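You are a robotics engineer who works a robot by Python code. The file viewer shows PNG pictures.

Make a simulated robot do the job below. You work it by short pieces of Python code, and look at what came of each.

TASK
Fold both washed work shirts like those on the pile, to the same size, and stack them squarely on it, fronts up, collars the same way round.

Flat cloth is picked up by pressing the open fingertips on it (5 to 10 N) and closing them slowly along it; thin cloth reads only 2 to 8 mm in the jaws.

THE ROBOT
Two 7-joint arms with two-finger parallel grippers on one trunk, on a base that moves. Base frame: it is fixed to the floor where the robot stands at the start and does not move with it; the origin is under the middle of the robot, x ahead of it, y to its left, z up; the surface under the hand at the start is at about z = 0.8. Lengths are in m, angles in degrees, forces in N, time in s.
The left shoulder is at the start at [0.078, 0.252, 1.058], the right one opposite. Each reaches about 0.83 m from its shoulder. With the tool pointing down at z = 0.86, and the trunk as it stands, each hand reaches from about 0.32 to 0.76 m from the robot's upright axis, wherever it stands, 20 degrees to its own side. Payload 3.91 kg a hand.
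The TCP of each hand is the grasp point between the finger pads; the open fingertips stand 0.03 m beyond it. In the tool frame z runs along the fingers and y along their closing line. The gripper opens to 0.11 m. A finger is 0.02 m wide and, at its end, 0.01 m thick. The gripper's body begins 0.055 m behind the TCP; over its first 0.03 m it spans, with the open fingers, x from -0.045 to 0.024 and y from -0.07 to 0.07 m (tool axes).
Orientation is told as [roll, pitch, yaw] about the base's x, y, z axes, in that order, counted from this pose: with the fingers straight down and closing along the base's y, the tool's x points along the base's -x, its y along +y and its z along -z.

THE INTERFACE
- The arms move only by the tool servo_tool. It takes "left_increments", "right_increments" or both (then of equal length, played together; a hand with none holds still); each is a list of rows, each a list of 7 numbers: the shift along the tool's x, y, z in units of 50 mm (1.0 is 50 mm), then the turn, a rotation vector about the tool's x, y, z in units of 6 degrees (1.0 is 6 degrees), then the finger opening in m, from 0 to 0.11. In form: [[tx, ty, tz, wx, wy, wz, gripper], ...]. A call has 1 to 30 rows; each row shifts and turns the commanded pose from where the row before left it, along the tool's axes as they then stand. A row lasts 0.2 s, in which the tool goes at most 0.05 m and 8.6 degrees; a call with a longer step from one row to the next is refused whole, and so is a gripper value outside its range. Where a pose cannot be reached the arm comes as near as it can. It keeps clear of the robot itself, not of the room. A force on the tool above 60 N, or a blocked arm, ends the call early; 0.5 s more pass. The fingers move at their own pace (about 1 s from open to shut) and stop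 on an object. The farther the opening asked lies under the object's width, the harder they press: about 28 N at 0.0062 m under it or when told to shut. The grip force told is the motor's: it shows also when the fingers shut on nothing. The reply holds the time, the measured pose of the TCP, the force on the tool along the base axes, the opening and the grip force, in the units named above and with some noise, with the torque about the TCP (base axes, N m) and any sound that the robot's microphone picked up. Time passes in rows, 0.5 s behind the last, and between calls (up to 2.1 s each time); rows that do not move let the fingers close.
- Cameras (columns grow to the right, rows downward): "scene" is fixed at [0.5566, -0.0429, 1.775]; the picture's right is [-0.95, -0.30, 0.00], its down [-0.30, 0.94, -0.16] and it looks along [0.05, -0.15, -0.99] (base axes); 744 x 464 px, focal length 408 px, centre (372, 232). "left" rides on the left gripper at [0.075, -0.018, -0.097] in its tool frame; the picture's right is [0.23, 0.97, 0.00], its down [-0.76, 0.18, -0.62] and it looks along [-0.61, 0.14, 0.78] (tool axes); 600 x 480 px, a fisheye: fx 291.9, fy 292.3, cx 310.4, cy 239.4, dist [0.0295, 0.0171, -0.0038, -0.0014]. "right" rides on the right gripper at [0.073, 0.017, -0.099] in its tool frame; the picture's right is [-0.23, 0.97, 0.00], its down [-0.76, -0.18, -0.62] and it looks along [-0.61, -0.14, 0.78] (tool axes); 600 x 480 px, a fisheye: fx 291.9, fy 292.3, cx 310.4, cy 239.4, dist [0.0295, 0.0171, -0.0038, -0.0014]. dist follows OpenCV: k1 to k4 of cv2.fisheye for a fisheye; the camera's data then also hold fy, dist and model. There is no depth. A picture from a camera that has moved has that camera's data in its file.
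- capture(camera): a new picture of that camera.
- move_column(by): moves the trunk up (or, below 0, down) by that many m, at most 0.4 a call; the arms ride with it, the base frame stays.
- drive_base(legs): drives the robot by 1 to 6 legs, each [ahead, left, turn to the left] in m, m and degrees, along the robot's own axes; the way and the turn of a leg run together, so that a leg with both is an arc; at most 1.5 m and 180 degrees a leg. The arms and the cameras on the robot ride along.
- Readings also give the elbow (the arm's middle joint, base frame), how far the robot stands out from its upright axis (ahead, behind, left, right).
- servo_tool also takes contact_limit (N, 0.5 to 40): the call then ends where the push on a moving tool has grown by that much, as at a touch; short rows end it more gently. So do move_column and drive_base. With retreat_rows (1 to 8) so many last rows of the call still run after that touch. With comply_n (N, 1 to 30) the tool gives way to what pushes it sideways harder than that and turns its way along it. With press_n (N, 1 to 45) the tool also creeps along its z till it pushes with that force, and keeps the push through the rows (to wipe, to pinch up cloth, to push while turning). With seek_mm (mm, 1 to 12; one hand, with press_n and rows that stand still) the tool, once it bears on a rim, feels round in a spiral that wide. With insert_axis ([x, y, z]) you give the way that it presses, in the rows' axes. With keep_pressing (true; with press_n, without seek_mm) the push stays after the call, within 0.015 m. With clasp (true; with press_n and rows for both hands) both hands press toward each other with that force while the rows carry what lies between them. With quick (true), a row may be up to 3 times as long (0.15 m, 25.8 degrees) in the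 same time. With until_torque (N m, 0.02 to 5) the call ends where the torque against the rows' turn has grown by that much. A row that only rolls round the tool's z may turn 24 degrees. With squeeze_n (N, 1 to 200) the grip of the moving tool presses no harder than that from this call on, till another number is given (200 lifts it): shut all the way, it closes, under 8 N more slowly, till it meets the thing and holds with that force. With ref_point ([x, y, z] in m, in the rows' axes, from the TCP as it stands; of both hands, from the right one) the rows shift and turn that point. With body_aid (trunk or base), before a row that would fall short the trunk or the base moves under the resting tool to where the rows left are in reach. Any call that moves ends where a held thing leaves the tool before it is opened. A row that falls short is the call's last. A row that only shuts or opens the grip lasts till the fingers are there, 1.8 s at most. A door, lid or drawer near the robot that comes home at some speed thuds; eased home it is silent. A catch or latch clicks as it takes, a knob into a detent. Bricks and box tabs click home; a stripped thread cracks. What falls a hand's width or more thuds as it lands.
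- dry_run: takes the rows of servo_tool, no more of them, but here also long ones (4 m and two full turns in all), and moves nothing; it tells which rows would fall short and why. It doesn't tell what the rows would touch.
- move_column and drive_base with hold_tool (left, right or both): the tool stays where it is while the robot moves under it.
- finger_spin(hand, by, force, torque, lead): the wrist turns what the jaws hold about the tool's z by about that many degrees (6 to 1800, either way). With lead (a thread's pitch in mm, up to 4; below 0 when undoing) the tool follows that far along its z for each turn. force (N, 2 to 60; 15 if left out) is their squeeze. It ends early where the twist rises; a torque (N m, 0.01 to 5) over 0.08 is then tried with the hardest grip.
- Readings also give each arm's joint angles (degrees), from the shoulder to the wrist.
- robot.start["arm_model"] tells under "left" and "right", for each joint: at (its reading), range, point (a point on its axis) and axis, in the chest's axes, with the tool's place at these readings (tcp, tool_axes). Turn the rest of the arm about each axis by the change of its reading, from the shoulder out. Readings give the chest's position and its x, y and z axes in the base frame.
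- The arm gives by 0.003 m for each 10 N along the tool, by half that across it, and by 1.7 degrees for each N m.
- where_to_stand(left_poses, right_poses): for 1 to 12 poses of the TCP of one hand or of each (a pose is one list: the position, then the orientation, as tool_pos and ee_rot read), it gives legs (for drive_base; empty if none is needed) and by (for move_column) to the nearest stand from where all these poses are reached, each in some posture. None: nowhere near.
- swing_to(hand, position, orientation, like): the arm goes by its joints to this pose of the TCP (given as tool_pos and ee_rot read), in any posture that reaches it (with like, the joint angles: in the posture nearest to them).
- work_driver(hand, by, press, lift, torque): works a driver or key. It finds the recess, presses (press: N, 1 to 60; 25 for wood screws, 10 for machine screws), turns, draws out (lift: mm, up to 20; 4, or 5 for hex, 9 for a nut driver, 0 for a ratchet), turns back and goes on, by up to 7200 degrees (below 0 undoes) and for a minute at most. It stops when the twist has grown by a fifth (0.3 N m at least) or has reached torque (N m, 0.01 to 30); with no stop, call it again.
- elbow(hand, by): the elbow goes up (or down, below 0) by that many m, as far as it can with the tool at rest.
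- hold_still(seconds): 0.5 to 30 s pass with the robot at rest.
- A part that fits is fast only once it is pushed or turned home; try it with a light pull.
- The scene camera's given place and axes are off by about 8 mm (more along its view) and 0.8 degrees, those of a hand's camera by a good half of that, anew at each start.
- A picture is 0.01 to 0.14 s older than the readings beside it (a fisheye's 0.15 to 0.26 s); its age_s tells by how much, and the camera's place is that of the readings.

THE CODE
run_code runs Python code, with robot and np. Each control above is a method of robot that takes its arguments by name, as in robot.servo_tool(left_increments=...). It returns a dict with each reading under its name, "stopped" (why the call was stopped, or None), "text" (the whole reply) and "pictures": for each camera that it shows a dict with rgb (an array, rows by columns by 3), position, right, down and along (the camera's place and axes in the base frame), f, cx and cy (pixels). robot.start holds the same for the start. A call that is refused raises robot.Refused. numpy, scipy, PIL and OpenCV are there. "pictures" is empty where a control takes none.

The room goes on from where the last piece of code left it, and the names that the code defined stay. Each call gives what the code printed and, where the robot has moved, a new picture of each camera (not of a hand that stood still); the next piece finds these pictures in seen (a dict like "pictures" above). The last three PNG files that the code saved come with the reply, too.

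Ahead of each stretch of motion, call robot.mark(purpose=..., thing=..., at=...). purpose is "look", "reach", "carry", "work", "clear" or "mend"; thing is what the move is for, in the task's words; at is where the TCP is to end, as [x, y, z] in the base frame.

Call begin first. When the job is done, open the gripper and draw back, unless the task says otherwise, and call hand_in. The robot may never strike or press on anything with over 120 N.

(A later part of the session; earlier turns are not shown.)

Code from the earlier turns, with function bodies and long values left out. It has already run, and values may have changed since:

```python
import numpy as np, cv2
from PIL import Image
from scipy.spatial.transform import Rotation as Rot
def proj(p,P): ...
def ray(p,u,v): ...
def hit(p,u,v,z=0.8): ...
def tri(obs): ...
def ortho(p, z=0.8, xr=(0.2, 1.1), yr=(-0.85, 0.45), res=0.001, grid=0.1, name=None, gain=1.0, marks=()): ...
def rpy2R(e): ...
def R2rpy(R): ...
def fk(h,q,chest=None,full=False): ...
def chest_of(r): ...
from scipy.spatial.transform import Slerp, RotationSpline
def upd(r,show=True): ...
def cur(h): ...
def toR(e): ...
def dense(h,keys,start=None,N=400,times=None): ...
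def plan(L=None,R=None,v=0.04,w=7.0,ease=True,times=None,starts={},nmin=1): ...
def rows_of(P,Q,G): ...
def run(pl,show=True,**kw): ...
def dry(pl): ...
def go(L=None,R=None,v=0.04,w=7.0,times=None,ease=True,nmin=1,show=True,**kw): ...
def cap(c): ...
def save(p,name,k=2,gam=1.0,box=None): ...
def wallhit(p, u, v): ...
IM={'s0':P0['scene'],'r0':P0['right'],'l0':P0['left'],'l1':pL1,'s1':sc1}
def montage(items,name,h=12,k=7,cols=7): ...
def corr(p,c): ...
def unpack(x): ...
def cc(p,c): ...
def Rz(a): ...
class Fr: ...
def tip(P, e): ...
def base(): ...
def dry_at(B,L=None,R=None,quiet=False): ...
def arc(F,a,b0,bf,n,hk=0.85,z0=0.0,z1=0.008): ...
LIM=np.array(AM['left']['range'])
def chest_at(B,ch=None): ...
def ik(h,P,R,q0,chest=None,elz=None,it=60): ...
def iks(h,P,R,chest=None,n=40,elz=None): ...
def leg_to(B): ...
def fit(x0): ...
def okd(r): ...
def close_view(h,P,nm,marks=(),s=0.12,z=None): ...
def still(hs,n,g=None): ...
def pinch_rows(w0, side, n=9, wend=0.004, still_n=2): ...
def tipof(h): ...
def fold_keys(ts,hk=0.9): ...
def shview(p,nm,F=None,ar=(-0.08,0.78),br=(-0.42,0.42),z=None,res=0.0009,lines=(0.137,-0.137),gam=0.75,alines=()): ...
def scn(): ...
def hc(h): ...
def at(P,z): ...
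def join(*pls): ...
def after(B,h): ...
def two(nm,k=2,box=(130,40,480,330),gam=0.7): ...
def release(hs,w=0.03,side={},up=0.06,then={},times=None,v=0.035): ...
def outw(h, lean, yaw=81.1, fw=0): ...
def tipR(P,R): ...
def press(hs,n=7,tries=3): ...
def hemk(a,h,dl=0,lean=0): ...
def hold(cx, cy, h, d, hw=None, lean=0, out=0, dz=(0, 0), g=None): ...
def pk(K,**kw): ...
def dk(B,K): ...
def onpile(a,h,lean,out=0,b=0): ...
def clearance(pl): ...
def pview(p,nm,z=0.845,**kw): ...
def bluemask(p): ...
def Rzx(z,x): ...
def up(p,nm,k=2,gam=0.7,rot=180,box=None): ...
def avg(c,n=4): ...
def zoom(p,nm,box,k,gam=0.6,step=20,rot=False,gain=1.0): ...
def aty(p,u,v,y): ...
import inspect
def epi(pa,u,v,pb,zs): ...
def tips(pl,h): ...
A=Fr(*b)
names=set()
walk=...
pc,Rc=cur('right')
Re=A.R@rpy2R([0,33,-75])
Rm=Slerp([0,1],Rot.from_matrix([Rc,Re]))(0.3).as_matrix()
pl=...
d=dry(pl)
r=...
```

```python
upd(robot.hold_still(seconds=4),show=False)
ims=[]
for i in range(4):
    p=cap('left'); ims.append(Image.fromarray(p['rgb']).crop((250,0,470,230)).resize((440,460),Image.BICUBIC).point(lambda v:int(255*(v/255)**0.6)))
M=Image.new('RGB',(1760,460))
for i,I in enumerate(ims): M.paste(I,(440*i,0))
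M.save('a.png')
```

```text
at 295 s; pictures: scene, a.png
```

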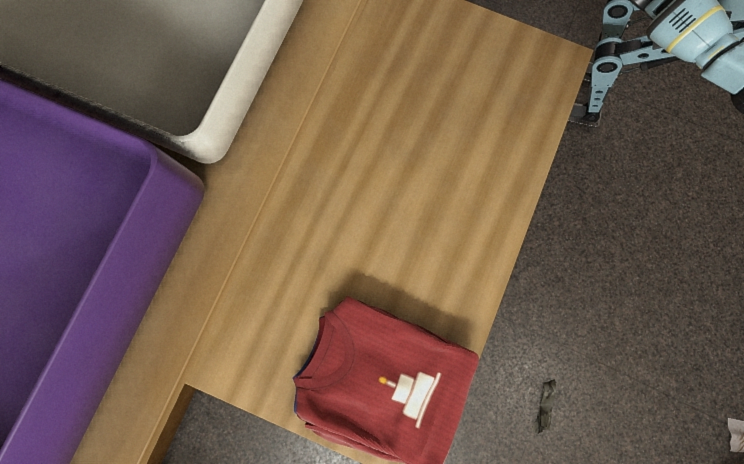

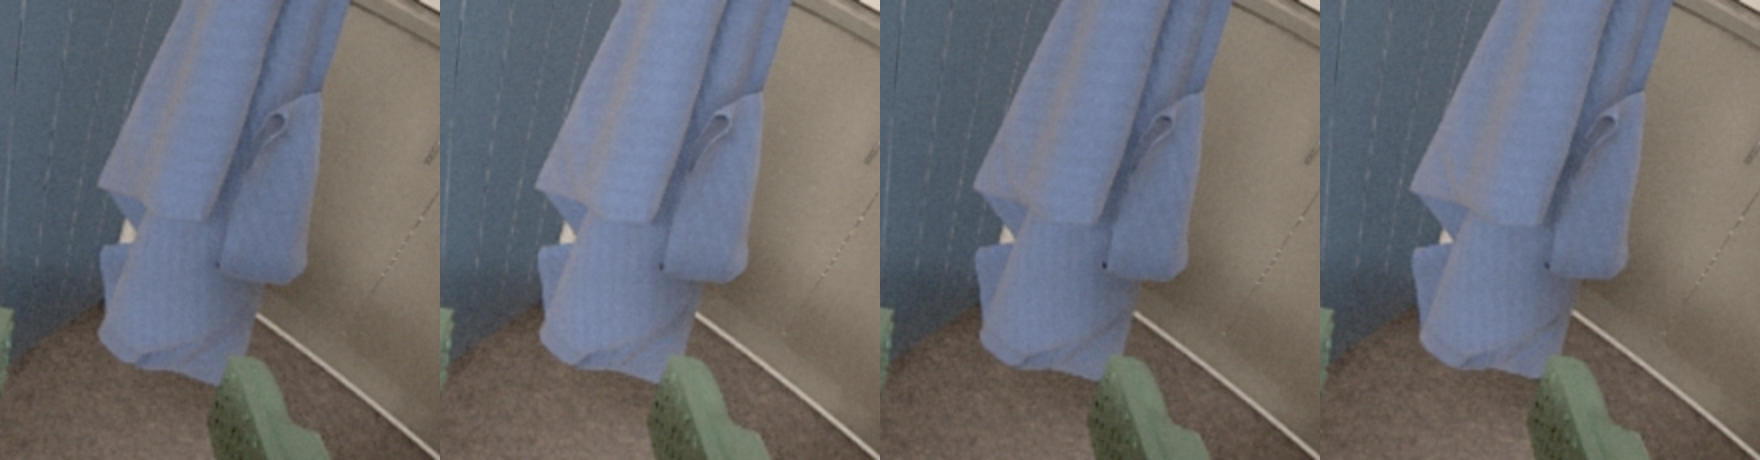

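```python
IM['lL']=avg('left',2); IM['rL']=avg('right',2)
zoom(IM['lL'],'a.png',(280,0,430,150),7,gam=0.8,gain=1.9,step=10)
G=tipof('right'); p=IM['lL']; o=np.array(p['position']); print(A.inv(G))
for uv in [(353,110),(298,94)]:
  d=ray(p,*uv)
  for t in np.arange(0.3,0.6,0.04):
    X=o+t*d; print(round(t,2),A.inv(X).round(3),np.linalg.norm(X-G).round(3),proj(IM['rL'],X).round())
zoom(IM['rL'],'b.png',(240,120,420,320),4.5,gam=0.6)
```

```text
[ 0.51634596 -0.11430402  1.26952148]
0.3 [0.45  0.06  0.888] 0.424 [308. 114.]
0.34 [0.459 0.028 0.867] 0.431 [313. 133.]
0.38 [ 0.468 -0.005  0.845] 0.441 [317. 152.]
0.42 [ 0.477 -0.037  0.824] 0.454 [322. 169.]
0.46 [ 0.486 -0.07   0.802] 0.47 [326. 186.]
0.5 [ 0.494 -0.102  0.781] 0.489 [329. 202.]
0.54 [ 0.503 -0.135  0.759] 0.511 [333. 217.]
0.58 [ 0.512 -0.168  0.738] 0.535 [336. 231.]
0.3 [0.503 0.081 0.888] 0.428 [337. 104.]
0.34 [0.518 0.051 0.867] 0.435 [344. 123.]
0.38 [0.534 0.021 0.845] 0.446 [351. 141.]
0.42 [ 0.55  -0.009  0.824] 0.459 [358. 158.]
0.46 [ 0.566 -0.038  0.802] 0.476 [364. 174.]
0.5 [ 0.582 -0.068  0.781] 0.495 [370. 189.]
0.54 [ 0.597 -0.098  0.759] 0.517 [375. 204.]
0.58 [ 0.613 -0.128  0.738] 0.541 [380. 217.]
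at 296 s; pictures: a.png, b.png
```

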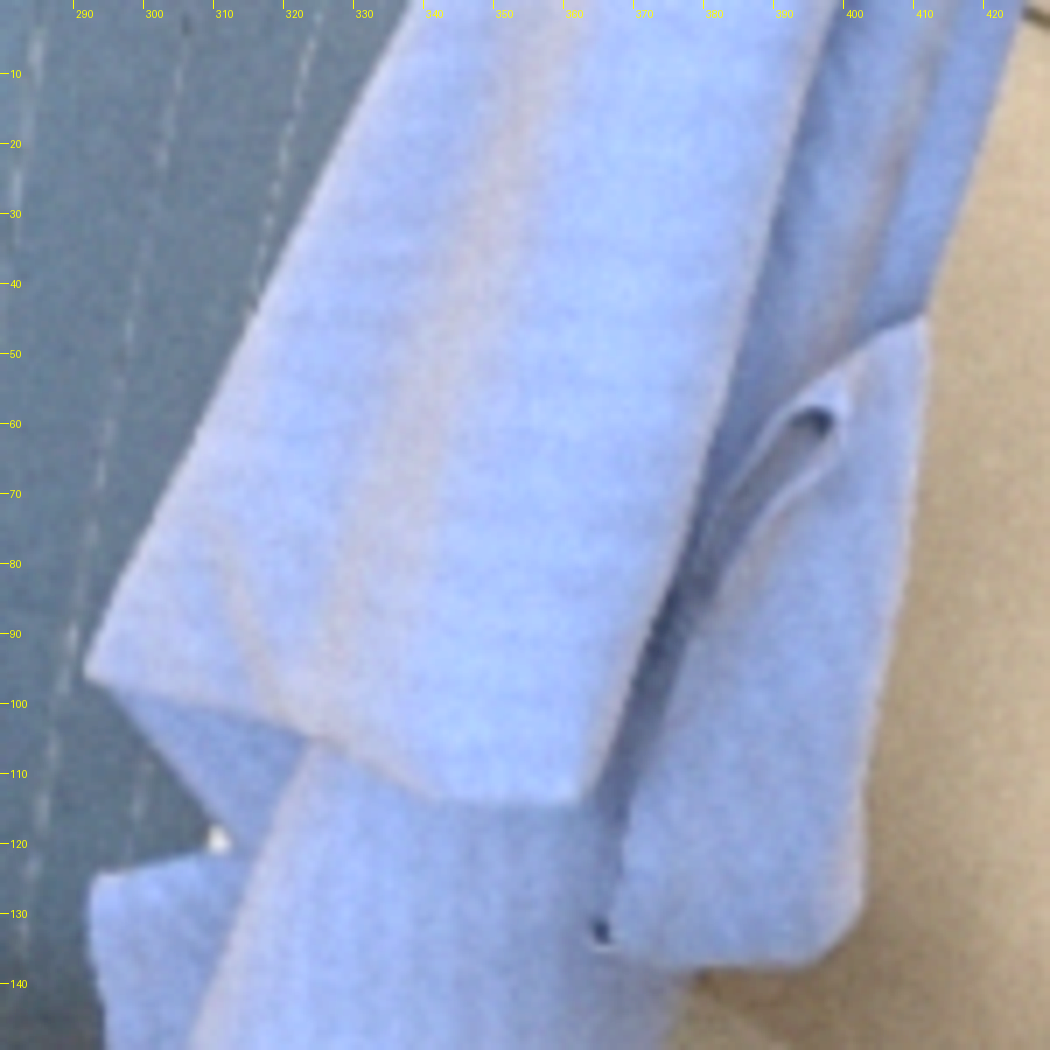

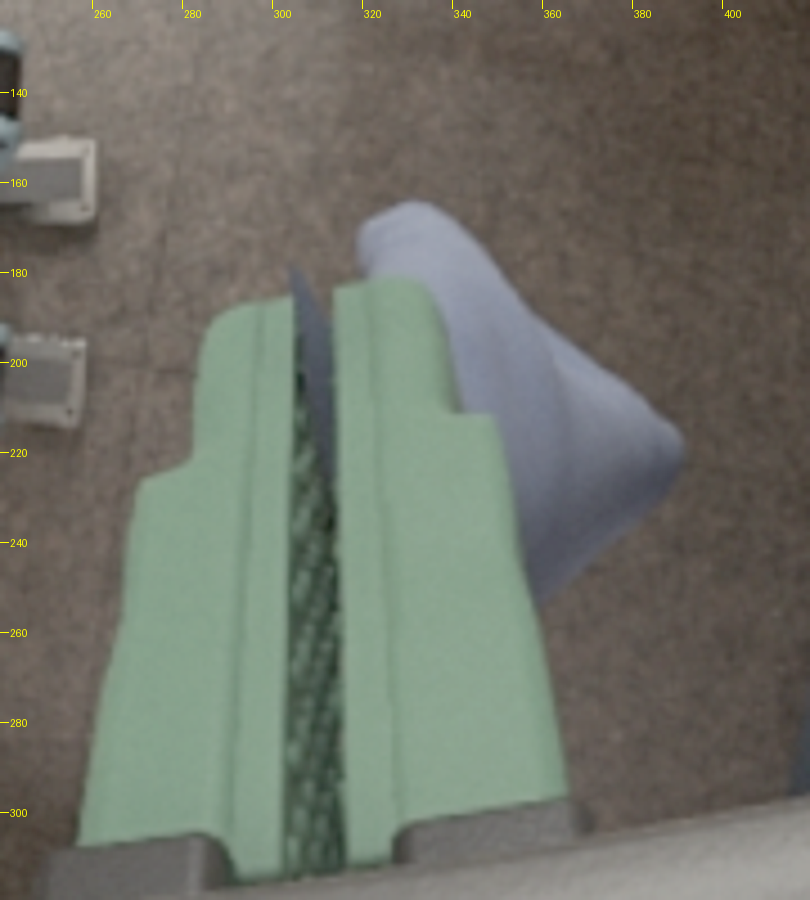

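```python
for a,b_ in [((341,114),(331,164)),((362,114),(319,173)),((292,95),(391,219))]:
    X,e=tri([(IM['lL'],*a),(IM['rL'],*b_)]); print(A.inv(X).round(3),np.round(e,1).tolist(),np.linalg.norm(X-G).round(3))
print(seen.keys(), r['pictures'].keys() if 'pictures' in r else None)
if 'left' in r.get('pictures',{}): zoom(r['pictures']['left'],'a.png',(280,0,450,220),5,gam=0.7,gain=1.5,step=10)
elif 'left' in seen: zoom(seen['left'],'a.png',(280,0,450,220),5,gam=0.7,gain=1.5,step=10)
ims=[]
for i in range(8):
    p=cap('left'); ims.append(Image.fromarray(p['rgb']).crop((270,0,430,160)).resize((440,440),Image.BICUBIC).point(lambda v:min(255,int(1.5*255*(v/255)**0.8))))
M=Image.new('RGB',(1760,880))
for i,I in enumerate(ims): M.paste(I,(440*(i%4),440*(i//4)))
M.save('b.png')
```

```text
[ 0.491 -0.025  0.816] [[-2.5, -0.8], [-1.7, 0.4]] 0.463
[ 0.468 -0.046  0.819] [[-2.2, -0.7], [-1.6, 0.3]] 0.458
[ 0.635 -0.132  0.725] [[-3.1, -1.1], [-2.5, 0.9]] 0.558
dict_keys(['scene', 'right', 'left']) dict_keys([])
at 296 s; pictures: a.png, b.png
```

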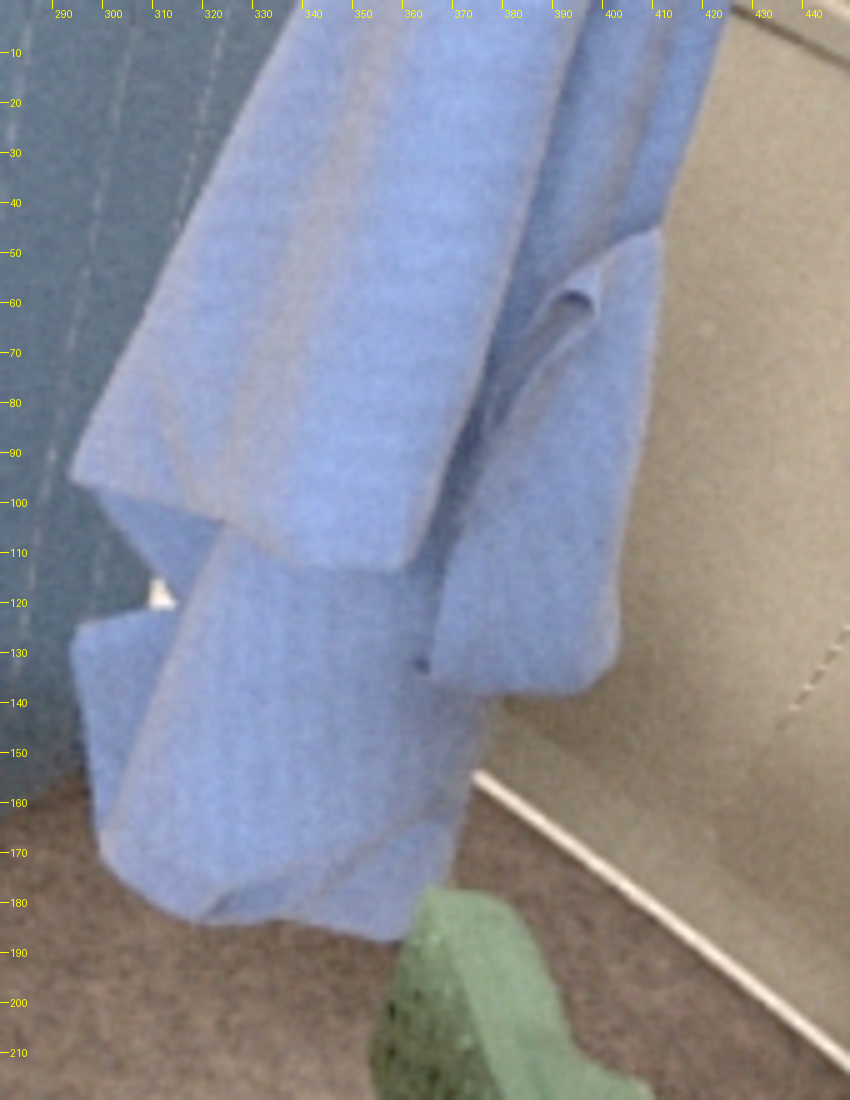

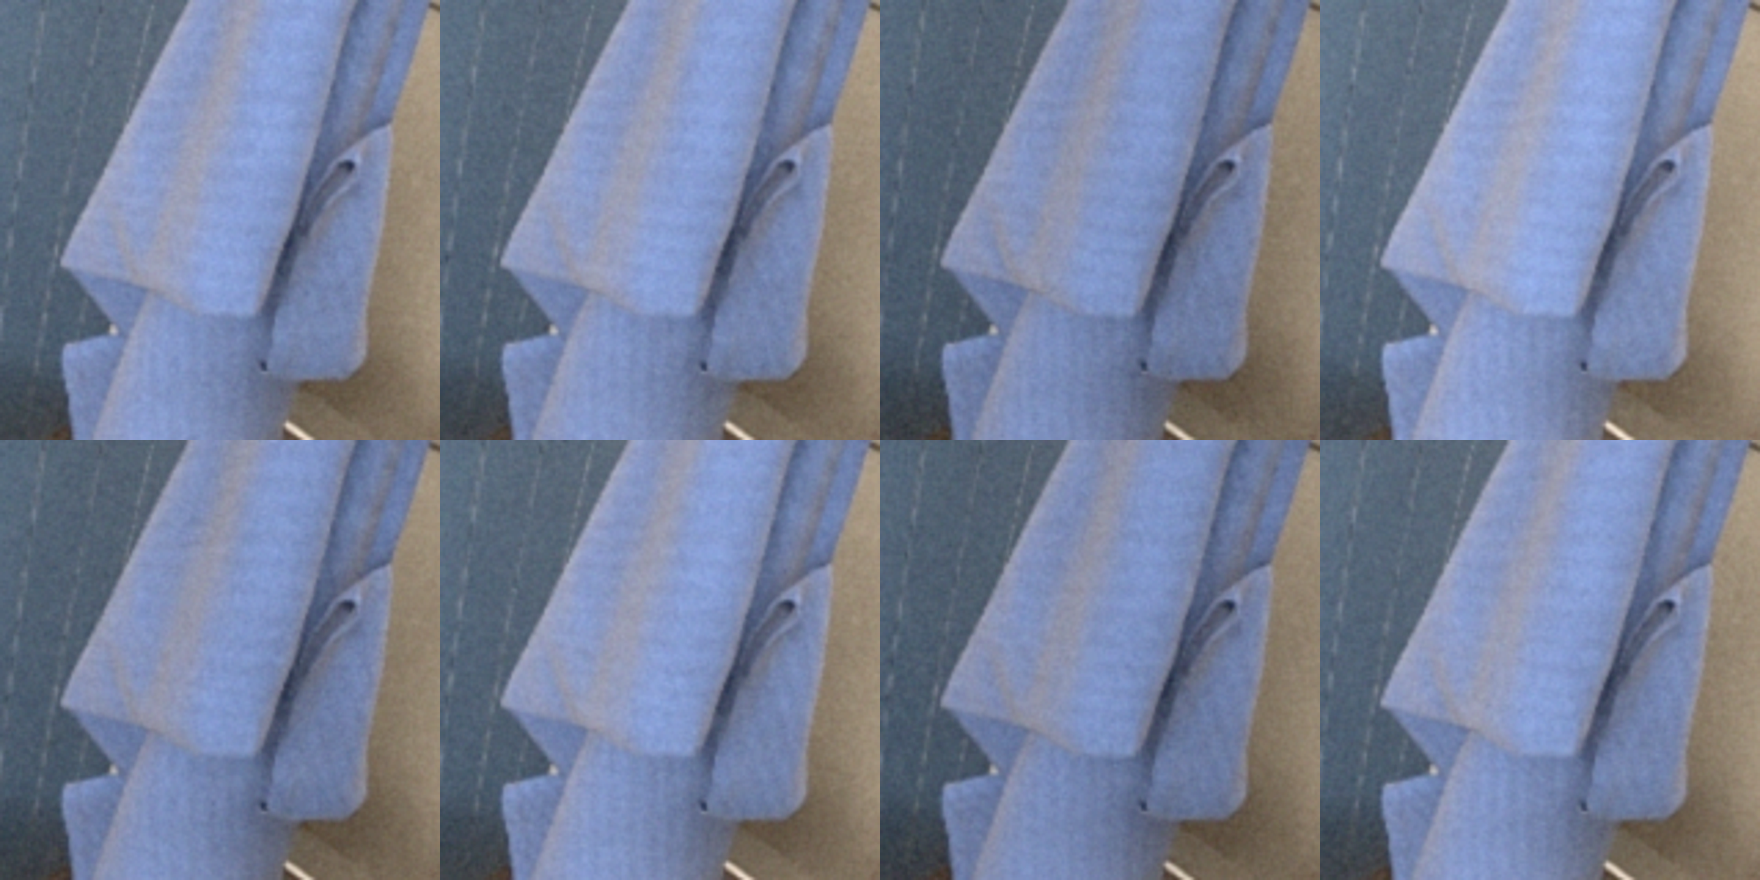

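```python
for Pe,e in [((0.60,-0.13,1.25),[0,33,-100]),((0.60,-0.12,1.26),[10,30,-100]),((0.59,-0.13,1.24),[0,30,-105]),((0.58,-0.13,1.27),[0,38,-95])]:
    pl=plan([(A(0.40,0.14,0.91),A.R@rpy2R([0,66,135]),0.05),(A(0.425,0.035,0.86),A.R@rpy2R([0,62,152]),0.05)],[(A(*Pe),A.R@rpy2R(e),0)],v=0.015,w=2.5); print(Pe,e,(A.R@rpy2R(e))[:,2].round(2)); dry(pl)
```

```text
(0.6, -0.13, 1.25) [0, 33, -100] [ 0.09  0.54 -0.84]
17 rows: left hand would fall short: row 4, 5, 6, 7, 8, 9, 10, 11, 12, 13, 14, 15, 16, 17 (row 4: joint 4 at its end (1 is at the shoulder); short by 0.014 m and 2.0 degrees; another posture of the arm reaches the last pose; with body_aid the robot looks for a place from which the rows are in reach)
(0.6, -0.12, 1.26) [10, 30, -100] [ 0.25  0.46 -0.85]
17 rows: left hand would fall short: row 4, 5, 6, 7, 8, 9, 10, 11, 12, 13, 14, 15, 16, 17 (row 4: joint 4 at its end (1 is at the shoulder); short by 0.014 m and 2.0 degrees; another posture of the arm reaches the last pose; with body_aid the robot looks for a place from which the rows are in reach)
(0.59, -0.13, 1.24) [0, 30, -105] [ 0.12  0.48 -0.87]
17 rows: left hand would fall short: row 4, 5, 6, 7, 8, 9, 10, 11, 12, 13, 14, 15, 16, 17 (row 4: joint 4 at its end (1 is at the shoulder); short by 0.014 m and 2.0 degrees; another posture of the arm reaches the last pose; with body_aid the robot looks for a place from which the rows are in reach)
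(0.58, -0.13, 1.27) [0, 38, -95] [ 0.04  0.61 -0.79]
17 rows: left hand would fall short: row 4, 5, 6, 7, 8, 9, 10, 11, 12, 13, 14, 15, 16, 17 (row 4: joint 4 at its end (1 is at the shoulder); short by 0.014 m and 2.0 degrees; another posture of the arm reaches the last pose; with body_aid the robot looks for a place from which the rows are in reach)
at 296 s; pictures: scene
```

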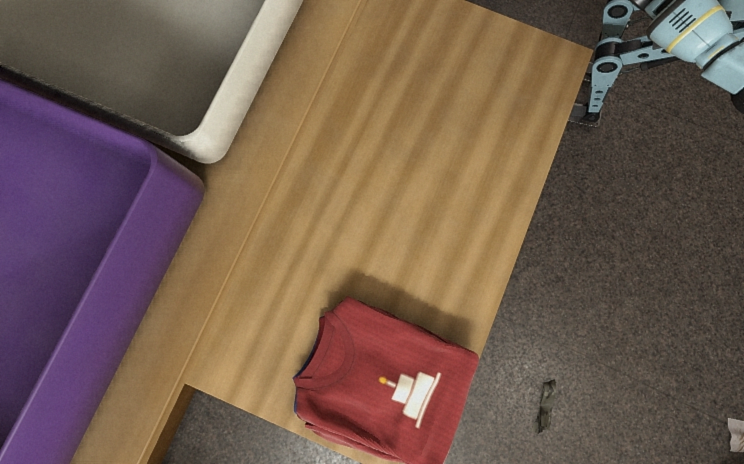

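```python
for Pe,e,PL,eL in [((0.63,-0.13,1.24),[10,30,-100],(0.47,0.03,0.84),[0,60,148]),((0.63,-0.13,1.24),[10,30,-105],(0.48,0.04,0.84),[0,58,145]),((0.62,-0.14,1.23),[10,30,-105],(0.47,0.02,0.82),[0,62,145])]:
    pl=plan([(A(0.44,0.14,0.89),A.R@rpy2R([0,63,130]),0.05),(A(*PL),A.R@rpy2R(eL),0.05)],[(A(*Pe),A.R@rpy2R(e),0)],v=0.015,w=2.5); print(Pe,e,(A.R@rpy2R(e))[:,2].round(2)); dry(pl)
```

```text
(0.63, -0.13, 1.24) [10, 30, -100] [ 0.25  0.46 -0.85]
18 rows: every row is in reach
(0.63, -0.13, 1.24) [10, 30, -105] [ 0.29  0.44 -0.85]
18 rows: every row is in reach
(0.62, -0.14, 1.23) [10, 30, -105] [ 0.29  0.44 -0.85]
19 rows: every row is in reach
at 296 s; pictures: scene
```

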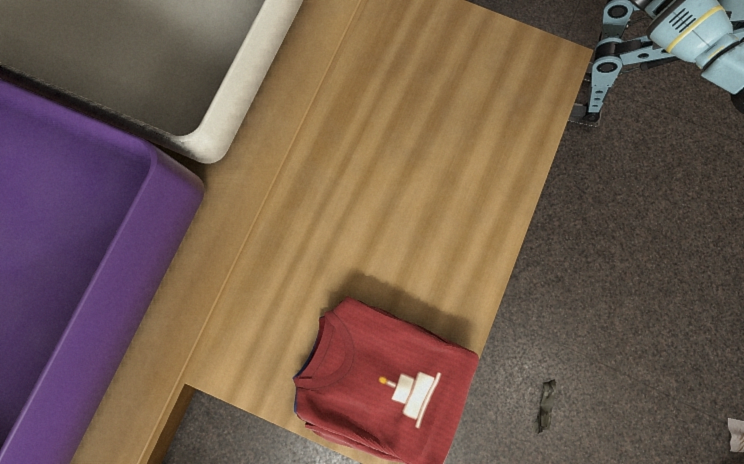

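```python
pl=plan([(A(0.45,0.13,0.885),A.R@rpy2R([0,63,133]),0.05),(A(0.495,0.0,0.82),A.R@rpy2R([0,60,154]),0.05)],[(A(0.63,-0.13,1.24),A.R@rpy2R([10,30,-105]),0)],v=0.015,w=2.5); d=dry(pl)
if okd(d):
    robot.mark(purpose='reach',thing='blue shirt, second hem corner',at=A(0.495,0.0,0.82).tolist())
    r=run(pl); upd(robot.hold_still(seconds=3),show=False)
    IM['lM']=avg('left',2); IM['rM']=avg('right',2)
    zoom(IM['lM'],'a.png',(180,0,460,280),4,gam=0.8,gain=1.6,step=20)
```

```text
21 rows: left hand would fall short: row 19, 20, 21 (row 19: joint 1, 2 at its end (1 is at the shoulder); short by 0.011 m and 2.0 degrees; another posture of the arm reaches the last pose; with body_aid the robot looks for a place from which the rows are in reach)
at 296 s; pictures: scene
```

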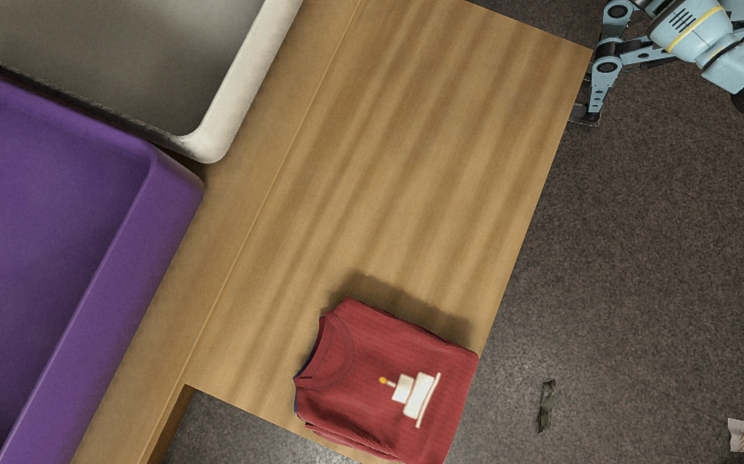

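```python
for mid,PL,eL in [((0.48,0.13,0.885),(0.51,0.01,0.82),[0,60,152]),((0.49,0.15,0.90),(0.51,0.02,0.83),[0,55,150]),((0.47,0.13,0.885),(0.50,0.02,0.83),[0,58,150])]:
    K=[(A(*mid),A.R@rpy2R([0,63,130]),0.05),(A(*PL),A.R@rpy2R(eL),0.05)]
    pl=plan(K,None,v=0.02,w=2.5); print(mid,PL); dry(pl)
    pl=plan(K+[(A(0.62,-0.05,0.78),A.R@rpy2R([0,60,160]),0.05)],None,v=0.025,w=3.5); dry(pl)
print(LIM)
```

```text
(0.48, 0.13, 0.885) (0.51, 0.01, 0.82)
18 rows: left hand would fall short: row 17, 18 (row 17: joint 1, 2 at its end (1 is at the shoulder); short by 0.013 m and 2.0 degrees; another posture of the arm reaches the last pose; with body_aid the robot looks for a place from which the rows are in reach)
20 rows: left hand would fall short: row 13, 14, 15, 16, 17, 18, 19, 20 (row 13: joint 1, 2 at its end (1 is at the shoulder); short by 0.007 m and 1.0 degrees; another posture of the arm reaches the last pose; with body_aid the robot looks for a place from which the rows are in reach)
(0.49, 0.15, 0.9) (0.51, 0.02, 0.83)
17 rows: every row is in reach
19 rows: left hand would fall short: row 14, 15, 16 (row 14: joint 5 at its end (1 is at the shoulder); short by 0.02 m and 2.0 degrees; another posture of the arm reaches the last pose; with body_aid the robot looks for a place from which the rows are in reach)
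(0.47, 0.13, 0.885) (0.5, 0.02, 0.83)
17 rows: left hand would fall short: row 17 (row 17: joint 1, 2 at its end (1 is at the shoulder); short by 0.007 m and 1.0 degrees; another posture of the arm reaches the last pose; with body_aid the robot looks for a place from which the rows are in reach)
19 rows: left hand would fall short: row 13, 14, 15, 16, 17, 18, 19 (row 13: joint 1, 2 at its end (1 is at the shoulder); short by 0.023 m and 3.0 degrees; another posture of the arm reaches the last pose; with body_aid the robot looks for a place from which the rows are in reach)
[[ -66.  170.]
 [ -23.  147.]
 [-147.  147.]
 [   2.  144.]
 [-164.  164.]
 [-115.  115.]
 [-172.  172.]]
at 296 s; pictures: scene
```

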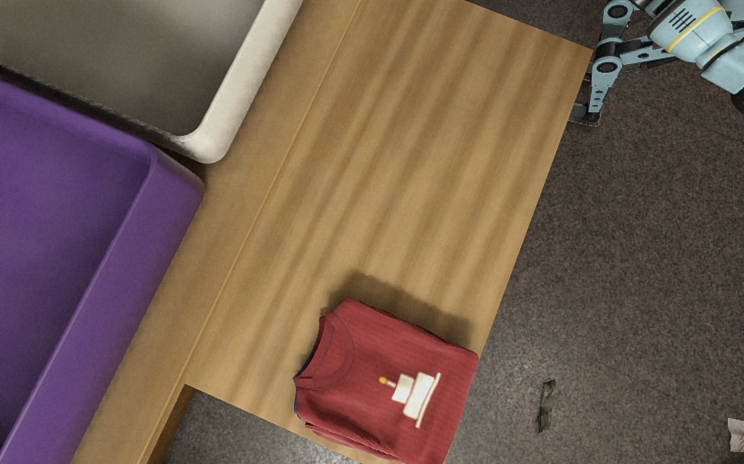

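```python
for mid,PL,eL in [((0.48,0.14,0.89),(0.52,0.01,0.82),[0,46,152]),((0.48,0.14,0.89),(0.52,0.015,0.82),[0,50,150])]:
    K=[(A(*mid),A.R@rpy2R([0,55,130]),0.05),(A(*PL),A.R@rpy2R(eL),0.05)]
    pl=plan(K,None,v=0.02,w=2.5); print(mid,PL); dry(pl)
    pl=plan(K+[(A(0.62,-0.05,0.78),A.R@rpy2R([0,42,160]),0.05)],None,v=0.025,w=3.5); dry(pl)
```

```text
(0.48, 0.14, 0.89) (0.52, 0.01, 0.82)
18 rows: every row is in reach
19 rows: every row is in reach
(0.48, 0.14, 0.89) (0.52, 0.015, 0.82)
17 rows: every row is in reach
19 rows: every row is in reach
at 296 s; pictures: scene
```

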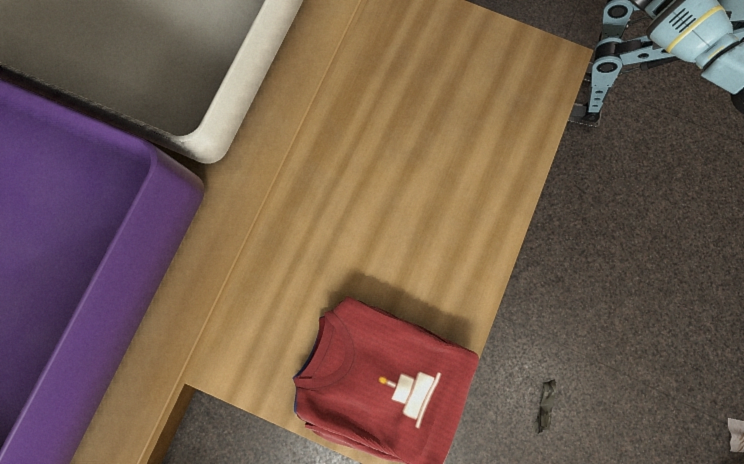

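```python
pl=plan([(A(0.48,0.14,0.88),A.R@rpy2R([0,55,130]),0.05),(A(0.52,0.015,0.805),A.R@rpy2R([0,50,151]),0.05)],[(A(0.63,-0.13,1.24),A.R@rpy2R([10,30,-105]),0)],v=0.017,w=2.5); d=dry(pl)
if okd(d):
    robot.mark(purpose='reach',thing='blue shirt, second hem corner',at=A(0.52,0.015,0.805).tolist())
    r=run(pl); upd(robot.hold_still(seconds=3),show=False)
    IM['lM']=avg('left',2); IM['rM']=avg('right',2)
    zoom(IM['lM'],'a.png',(180,0,460,280),4,gam=0.8,gain=1.6,step=20)
```

```text
19 rows: every row is in reach
t 299.8 stopped: None
  left [0.3862, -1.2019, 0.8045] [0.1, 50.0, 152.2] F [-0.2, -0.5, 0.2] w 0.0497 g 0.1 q [81.2, 26.9, -69.5, 117.7, -161.6, 72.5, 51.8] el [0.174, -0.8441, 0.8628]
  right [0.4981, -1.3452, 1.2395] [10.2, 29.7, -103.7] F [0.2, 0.3, -1.2] w 0.0027 g 27.9 q [156.5, 19.5, -88.9, 48.8, 118.5, -90.4, 144.7] el [0.213, -1.555, 1.2413]
   left joints allow a turn about the tool's z of: [300.0, -130.0] | right joints allow a turn about the tool's z of: [30.0, -320.0] | robot x, y, heading: [-0.1336, -1.225, 0.9] | stops so far: 1
at 303 s; pictures: scene, right, left, a.png
```

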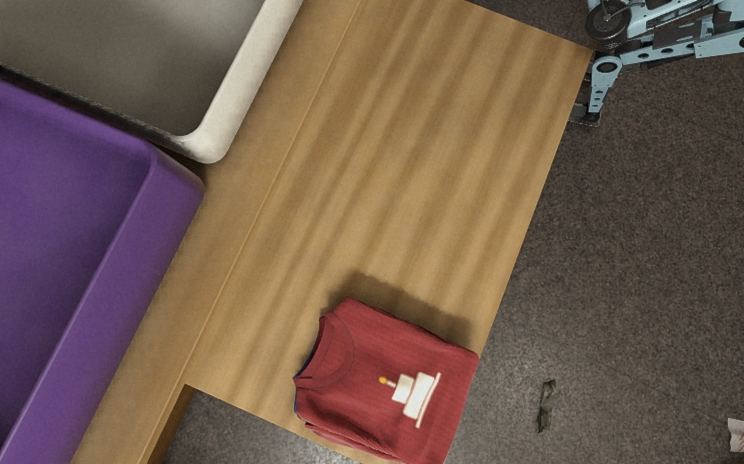

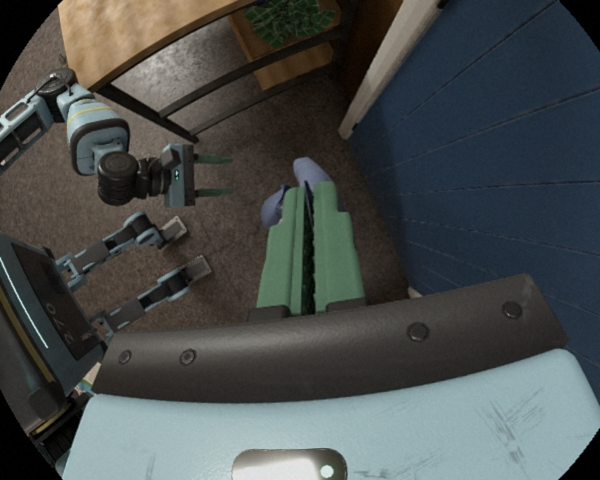

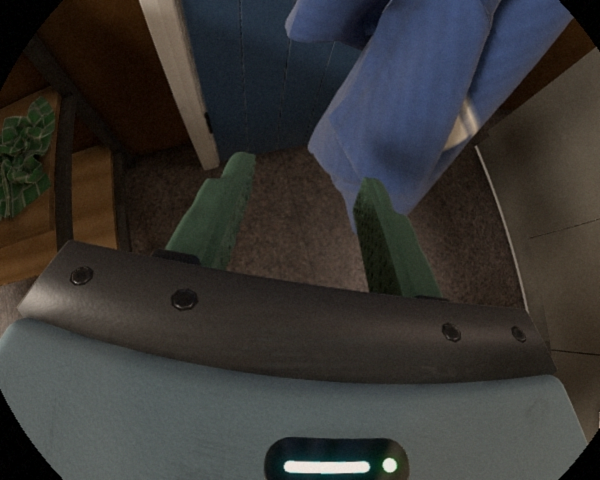

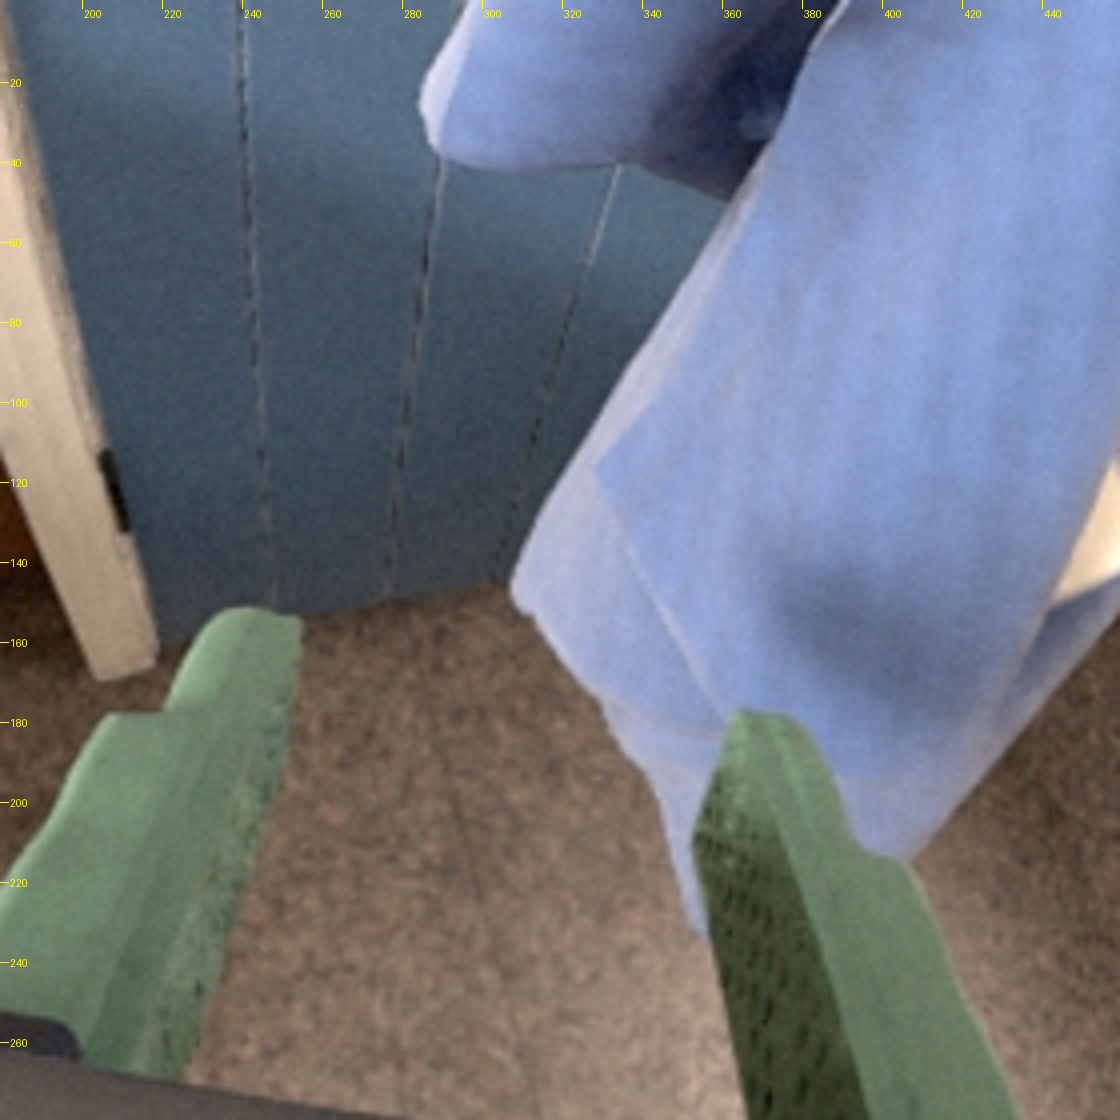

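```python
robot.mark(purpose='reach',thing='blue shirt, second hem corner',at=cur('left')[0].tolist())
r=upd(robot.elbow(hand='left',by=0.17))
G=tipof('right'); print(A.inv(G))
IM['lM']=avg('left',2); IM['rM']=avg('right',2)
zoom(IM['rM'],'b.png',(230,120,410,300),4.5,gam=0.6)
zoom(IM['lM'],'a.png',(240,0,460,200),4,gam=0.8,gain=1.6,step=20)
```

```text
t 304.8 stopped: None
  left [0.3864, -1.2014, 0.8044] [0.0, 50.0, 152.1] F [-0.3, -0.7, 0.6] w 0.0497 g 0.0 q [118.3, 27.1, -110.1, 117.8, -157.5, 59.6, 87.9] el [0.2421, -0.8409, 1.0261]
  right [0.4982, -1.3451, 1.2394] [10.1, 29.7, -103.7] F [-0.1, 0.3, -1.0] w 0.0027 g 28.1 q [156.5, 19.5, -88.9, 48.8, 118.5, -90.5, 144.6] el [0.214, -1.5548, 1.2399]
   robot x, y, heading: [-0.1336, -1.2249, 0.9] | stops so far: 1
[ 0.63861851 -0.11697433  1.2087903 ]
at 305 s; pictures: scene, b.png, a.png
```

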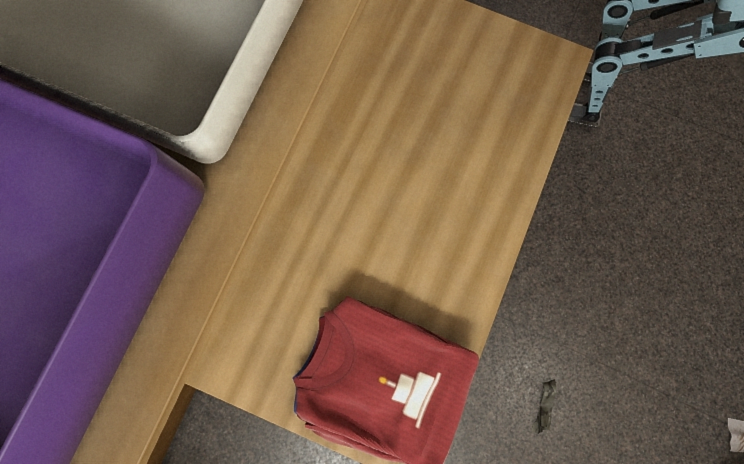

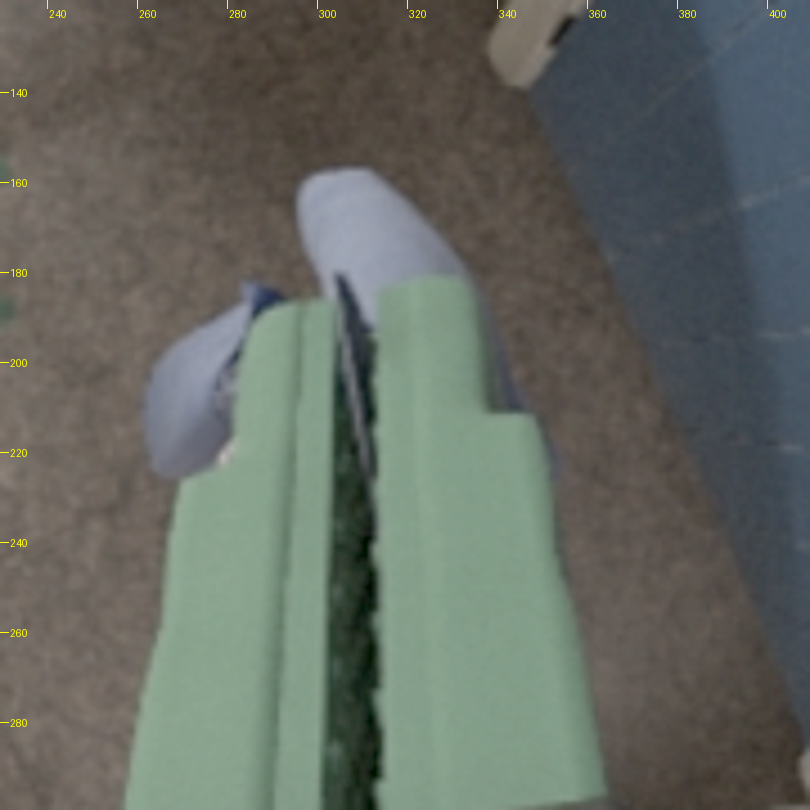

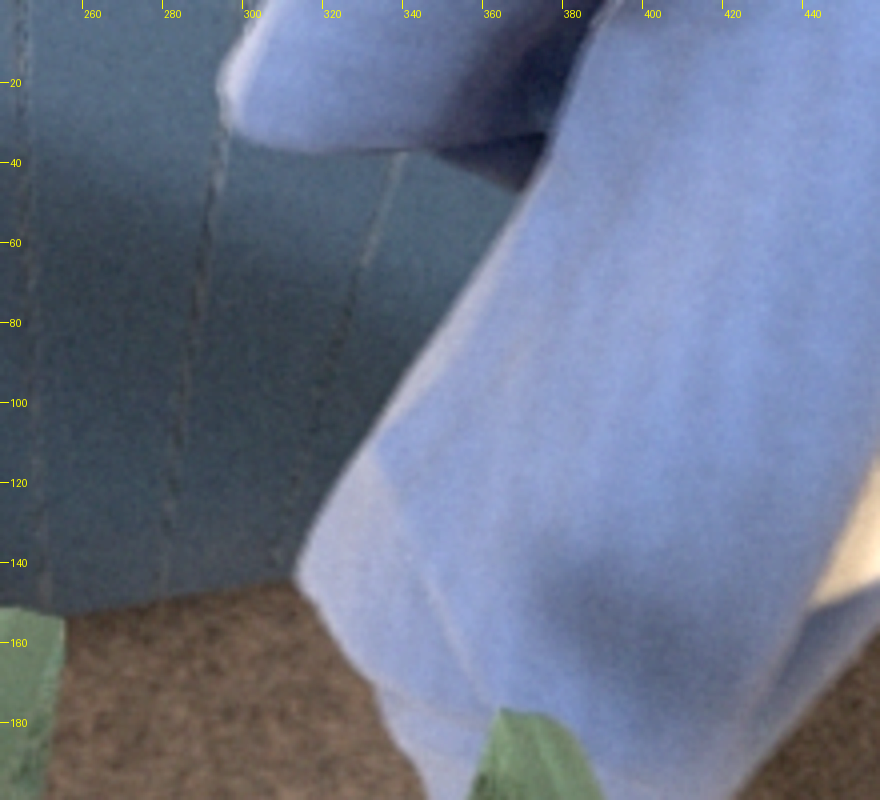

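```python
pl=plan([(A(0.528,0.025,0.80),A.R@rpy2R([0,52,123]),0.06)],[(A(0.63,-0.16,1.245),A.R@rpy2R([8,30,-70]),0)],v=0.015,w=2.5); d=dry(pl)
if okd(d):
    robot.mark(purpose='reach',thing='blue shirt, second hem corner',at=A(0.528,0.025,0.80).tolist())
    r=run(pl); upd(robot.hold_still(seconds=3),show=False)
    IM['lN']=avg('left',2); IM['rN']=avg('right',2)
    zoom(IM['lN'],'a.png',(200,0,460,260),4,gam=0.8,gain=1.6,step=20)
    zoom(IM['rN'],'b.png',(230,100,410,280),4.5,gam=0.6)
```

```text
16 rows: right hand would fall short: row 12 (row 12: the arm is stretched; short by 0.003 m and 2.0 degrees; the last pose is in reach with the trunk moved by 0.1 m; with body_aid the robot looks for a place from which the rows are in reach)
at 305 s; pictures: scene
```

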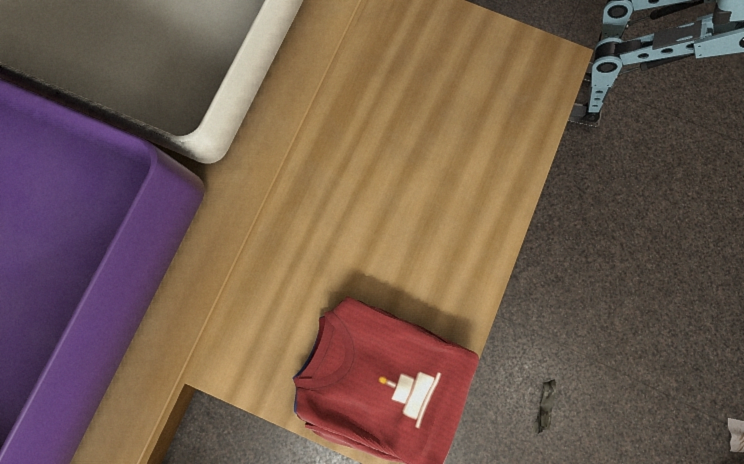

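```python
pl=plan([(A(0.51,0.025,0.80),A.R@rpy2R([0,52,123]),0.06)],[(A(0.608,-0.16,1.245),A.R@rpy2R([10,30,-70]),0)],v=0.015,w=2.5); d=dry(pl)
if okd(d):
    robot.mark(purpose='reach',thing='blue shirt, second hem corner',at=A(0.51,0.025,0.80).tolist())
    r=run(pl); upd(robot.hold_still(seconds=3),show=False)
    IM['lN']=avg('left',2); IM['rN']=avg('right',2)
    zoom(IM['lN'],'a.png',(200,0,460,260),4,gam=0.8,gain=1.6,step=20)
    zoom(IM['rN'],'b.png',(230,100,410,280),4.5,gam=0.6)
```

```text
16 rows: every row is in reach
t 309.1 stopped: None
  left [0.3761, -1.1931, 0.7999] [0.5, 52.2, 124.3] F [-0.1, -0.6, 0.3] w 0.0587 g 0.0 q [119.0, 36.8, -112.0, 115.0, -148.2, 27.2, 57.2] el [0.2159, -0.792, 1.03]
  right [0.476, -1.3753, 1.2456] [9.9, 29.8, -69.5] F [0.3, 0.7, -1.0] w 0.0027 g 28.1 q [154.1, 12.1, -82.0, 24.5, 123.1, -111.9, 103.5] el [0.2251, -1.5129, 1.2358]
   left joints allow a turn about the tool's z of: [250.0, -210.0] | right joints allow a turn about the tool's z of: [70.0, -270.0] | robot x, y, heading: [-0.1336, -1.225, 0.9] | stops so far: 1
at 312 s; pictures: scene, right, left, a.png, b.png
```

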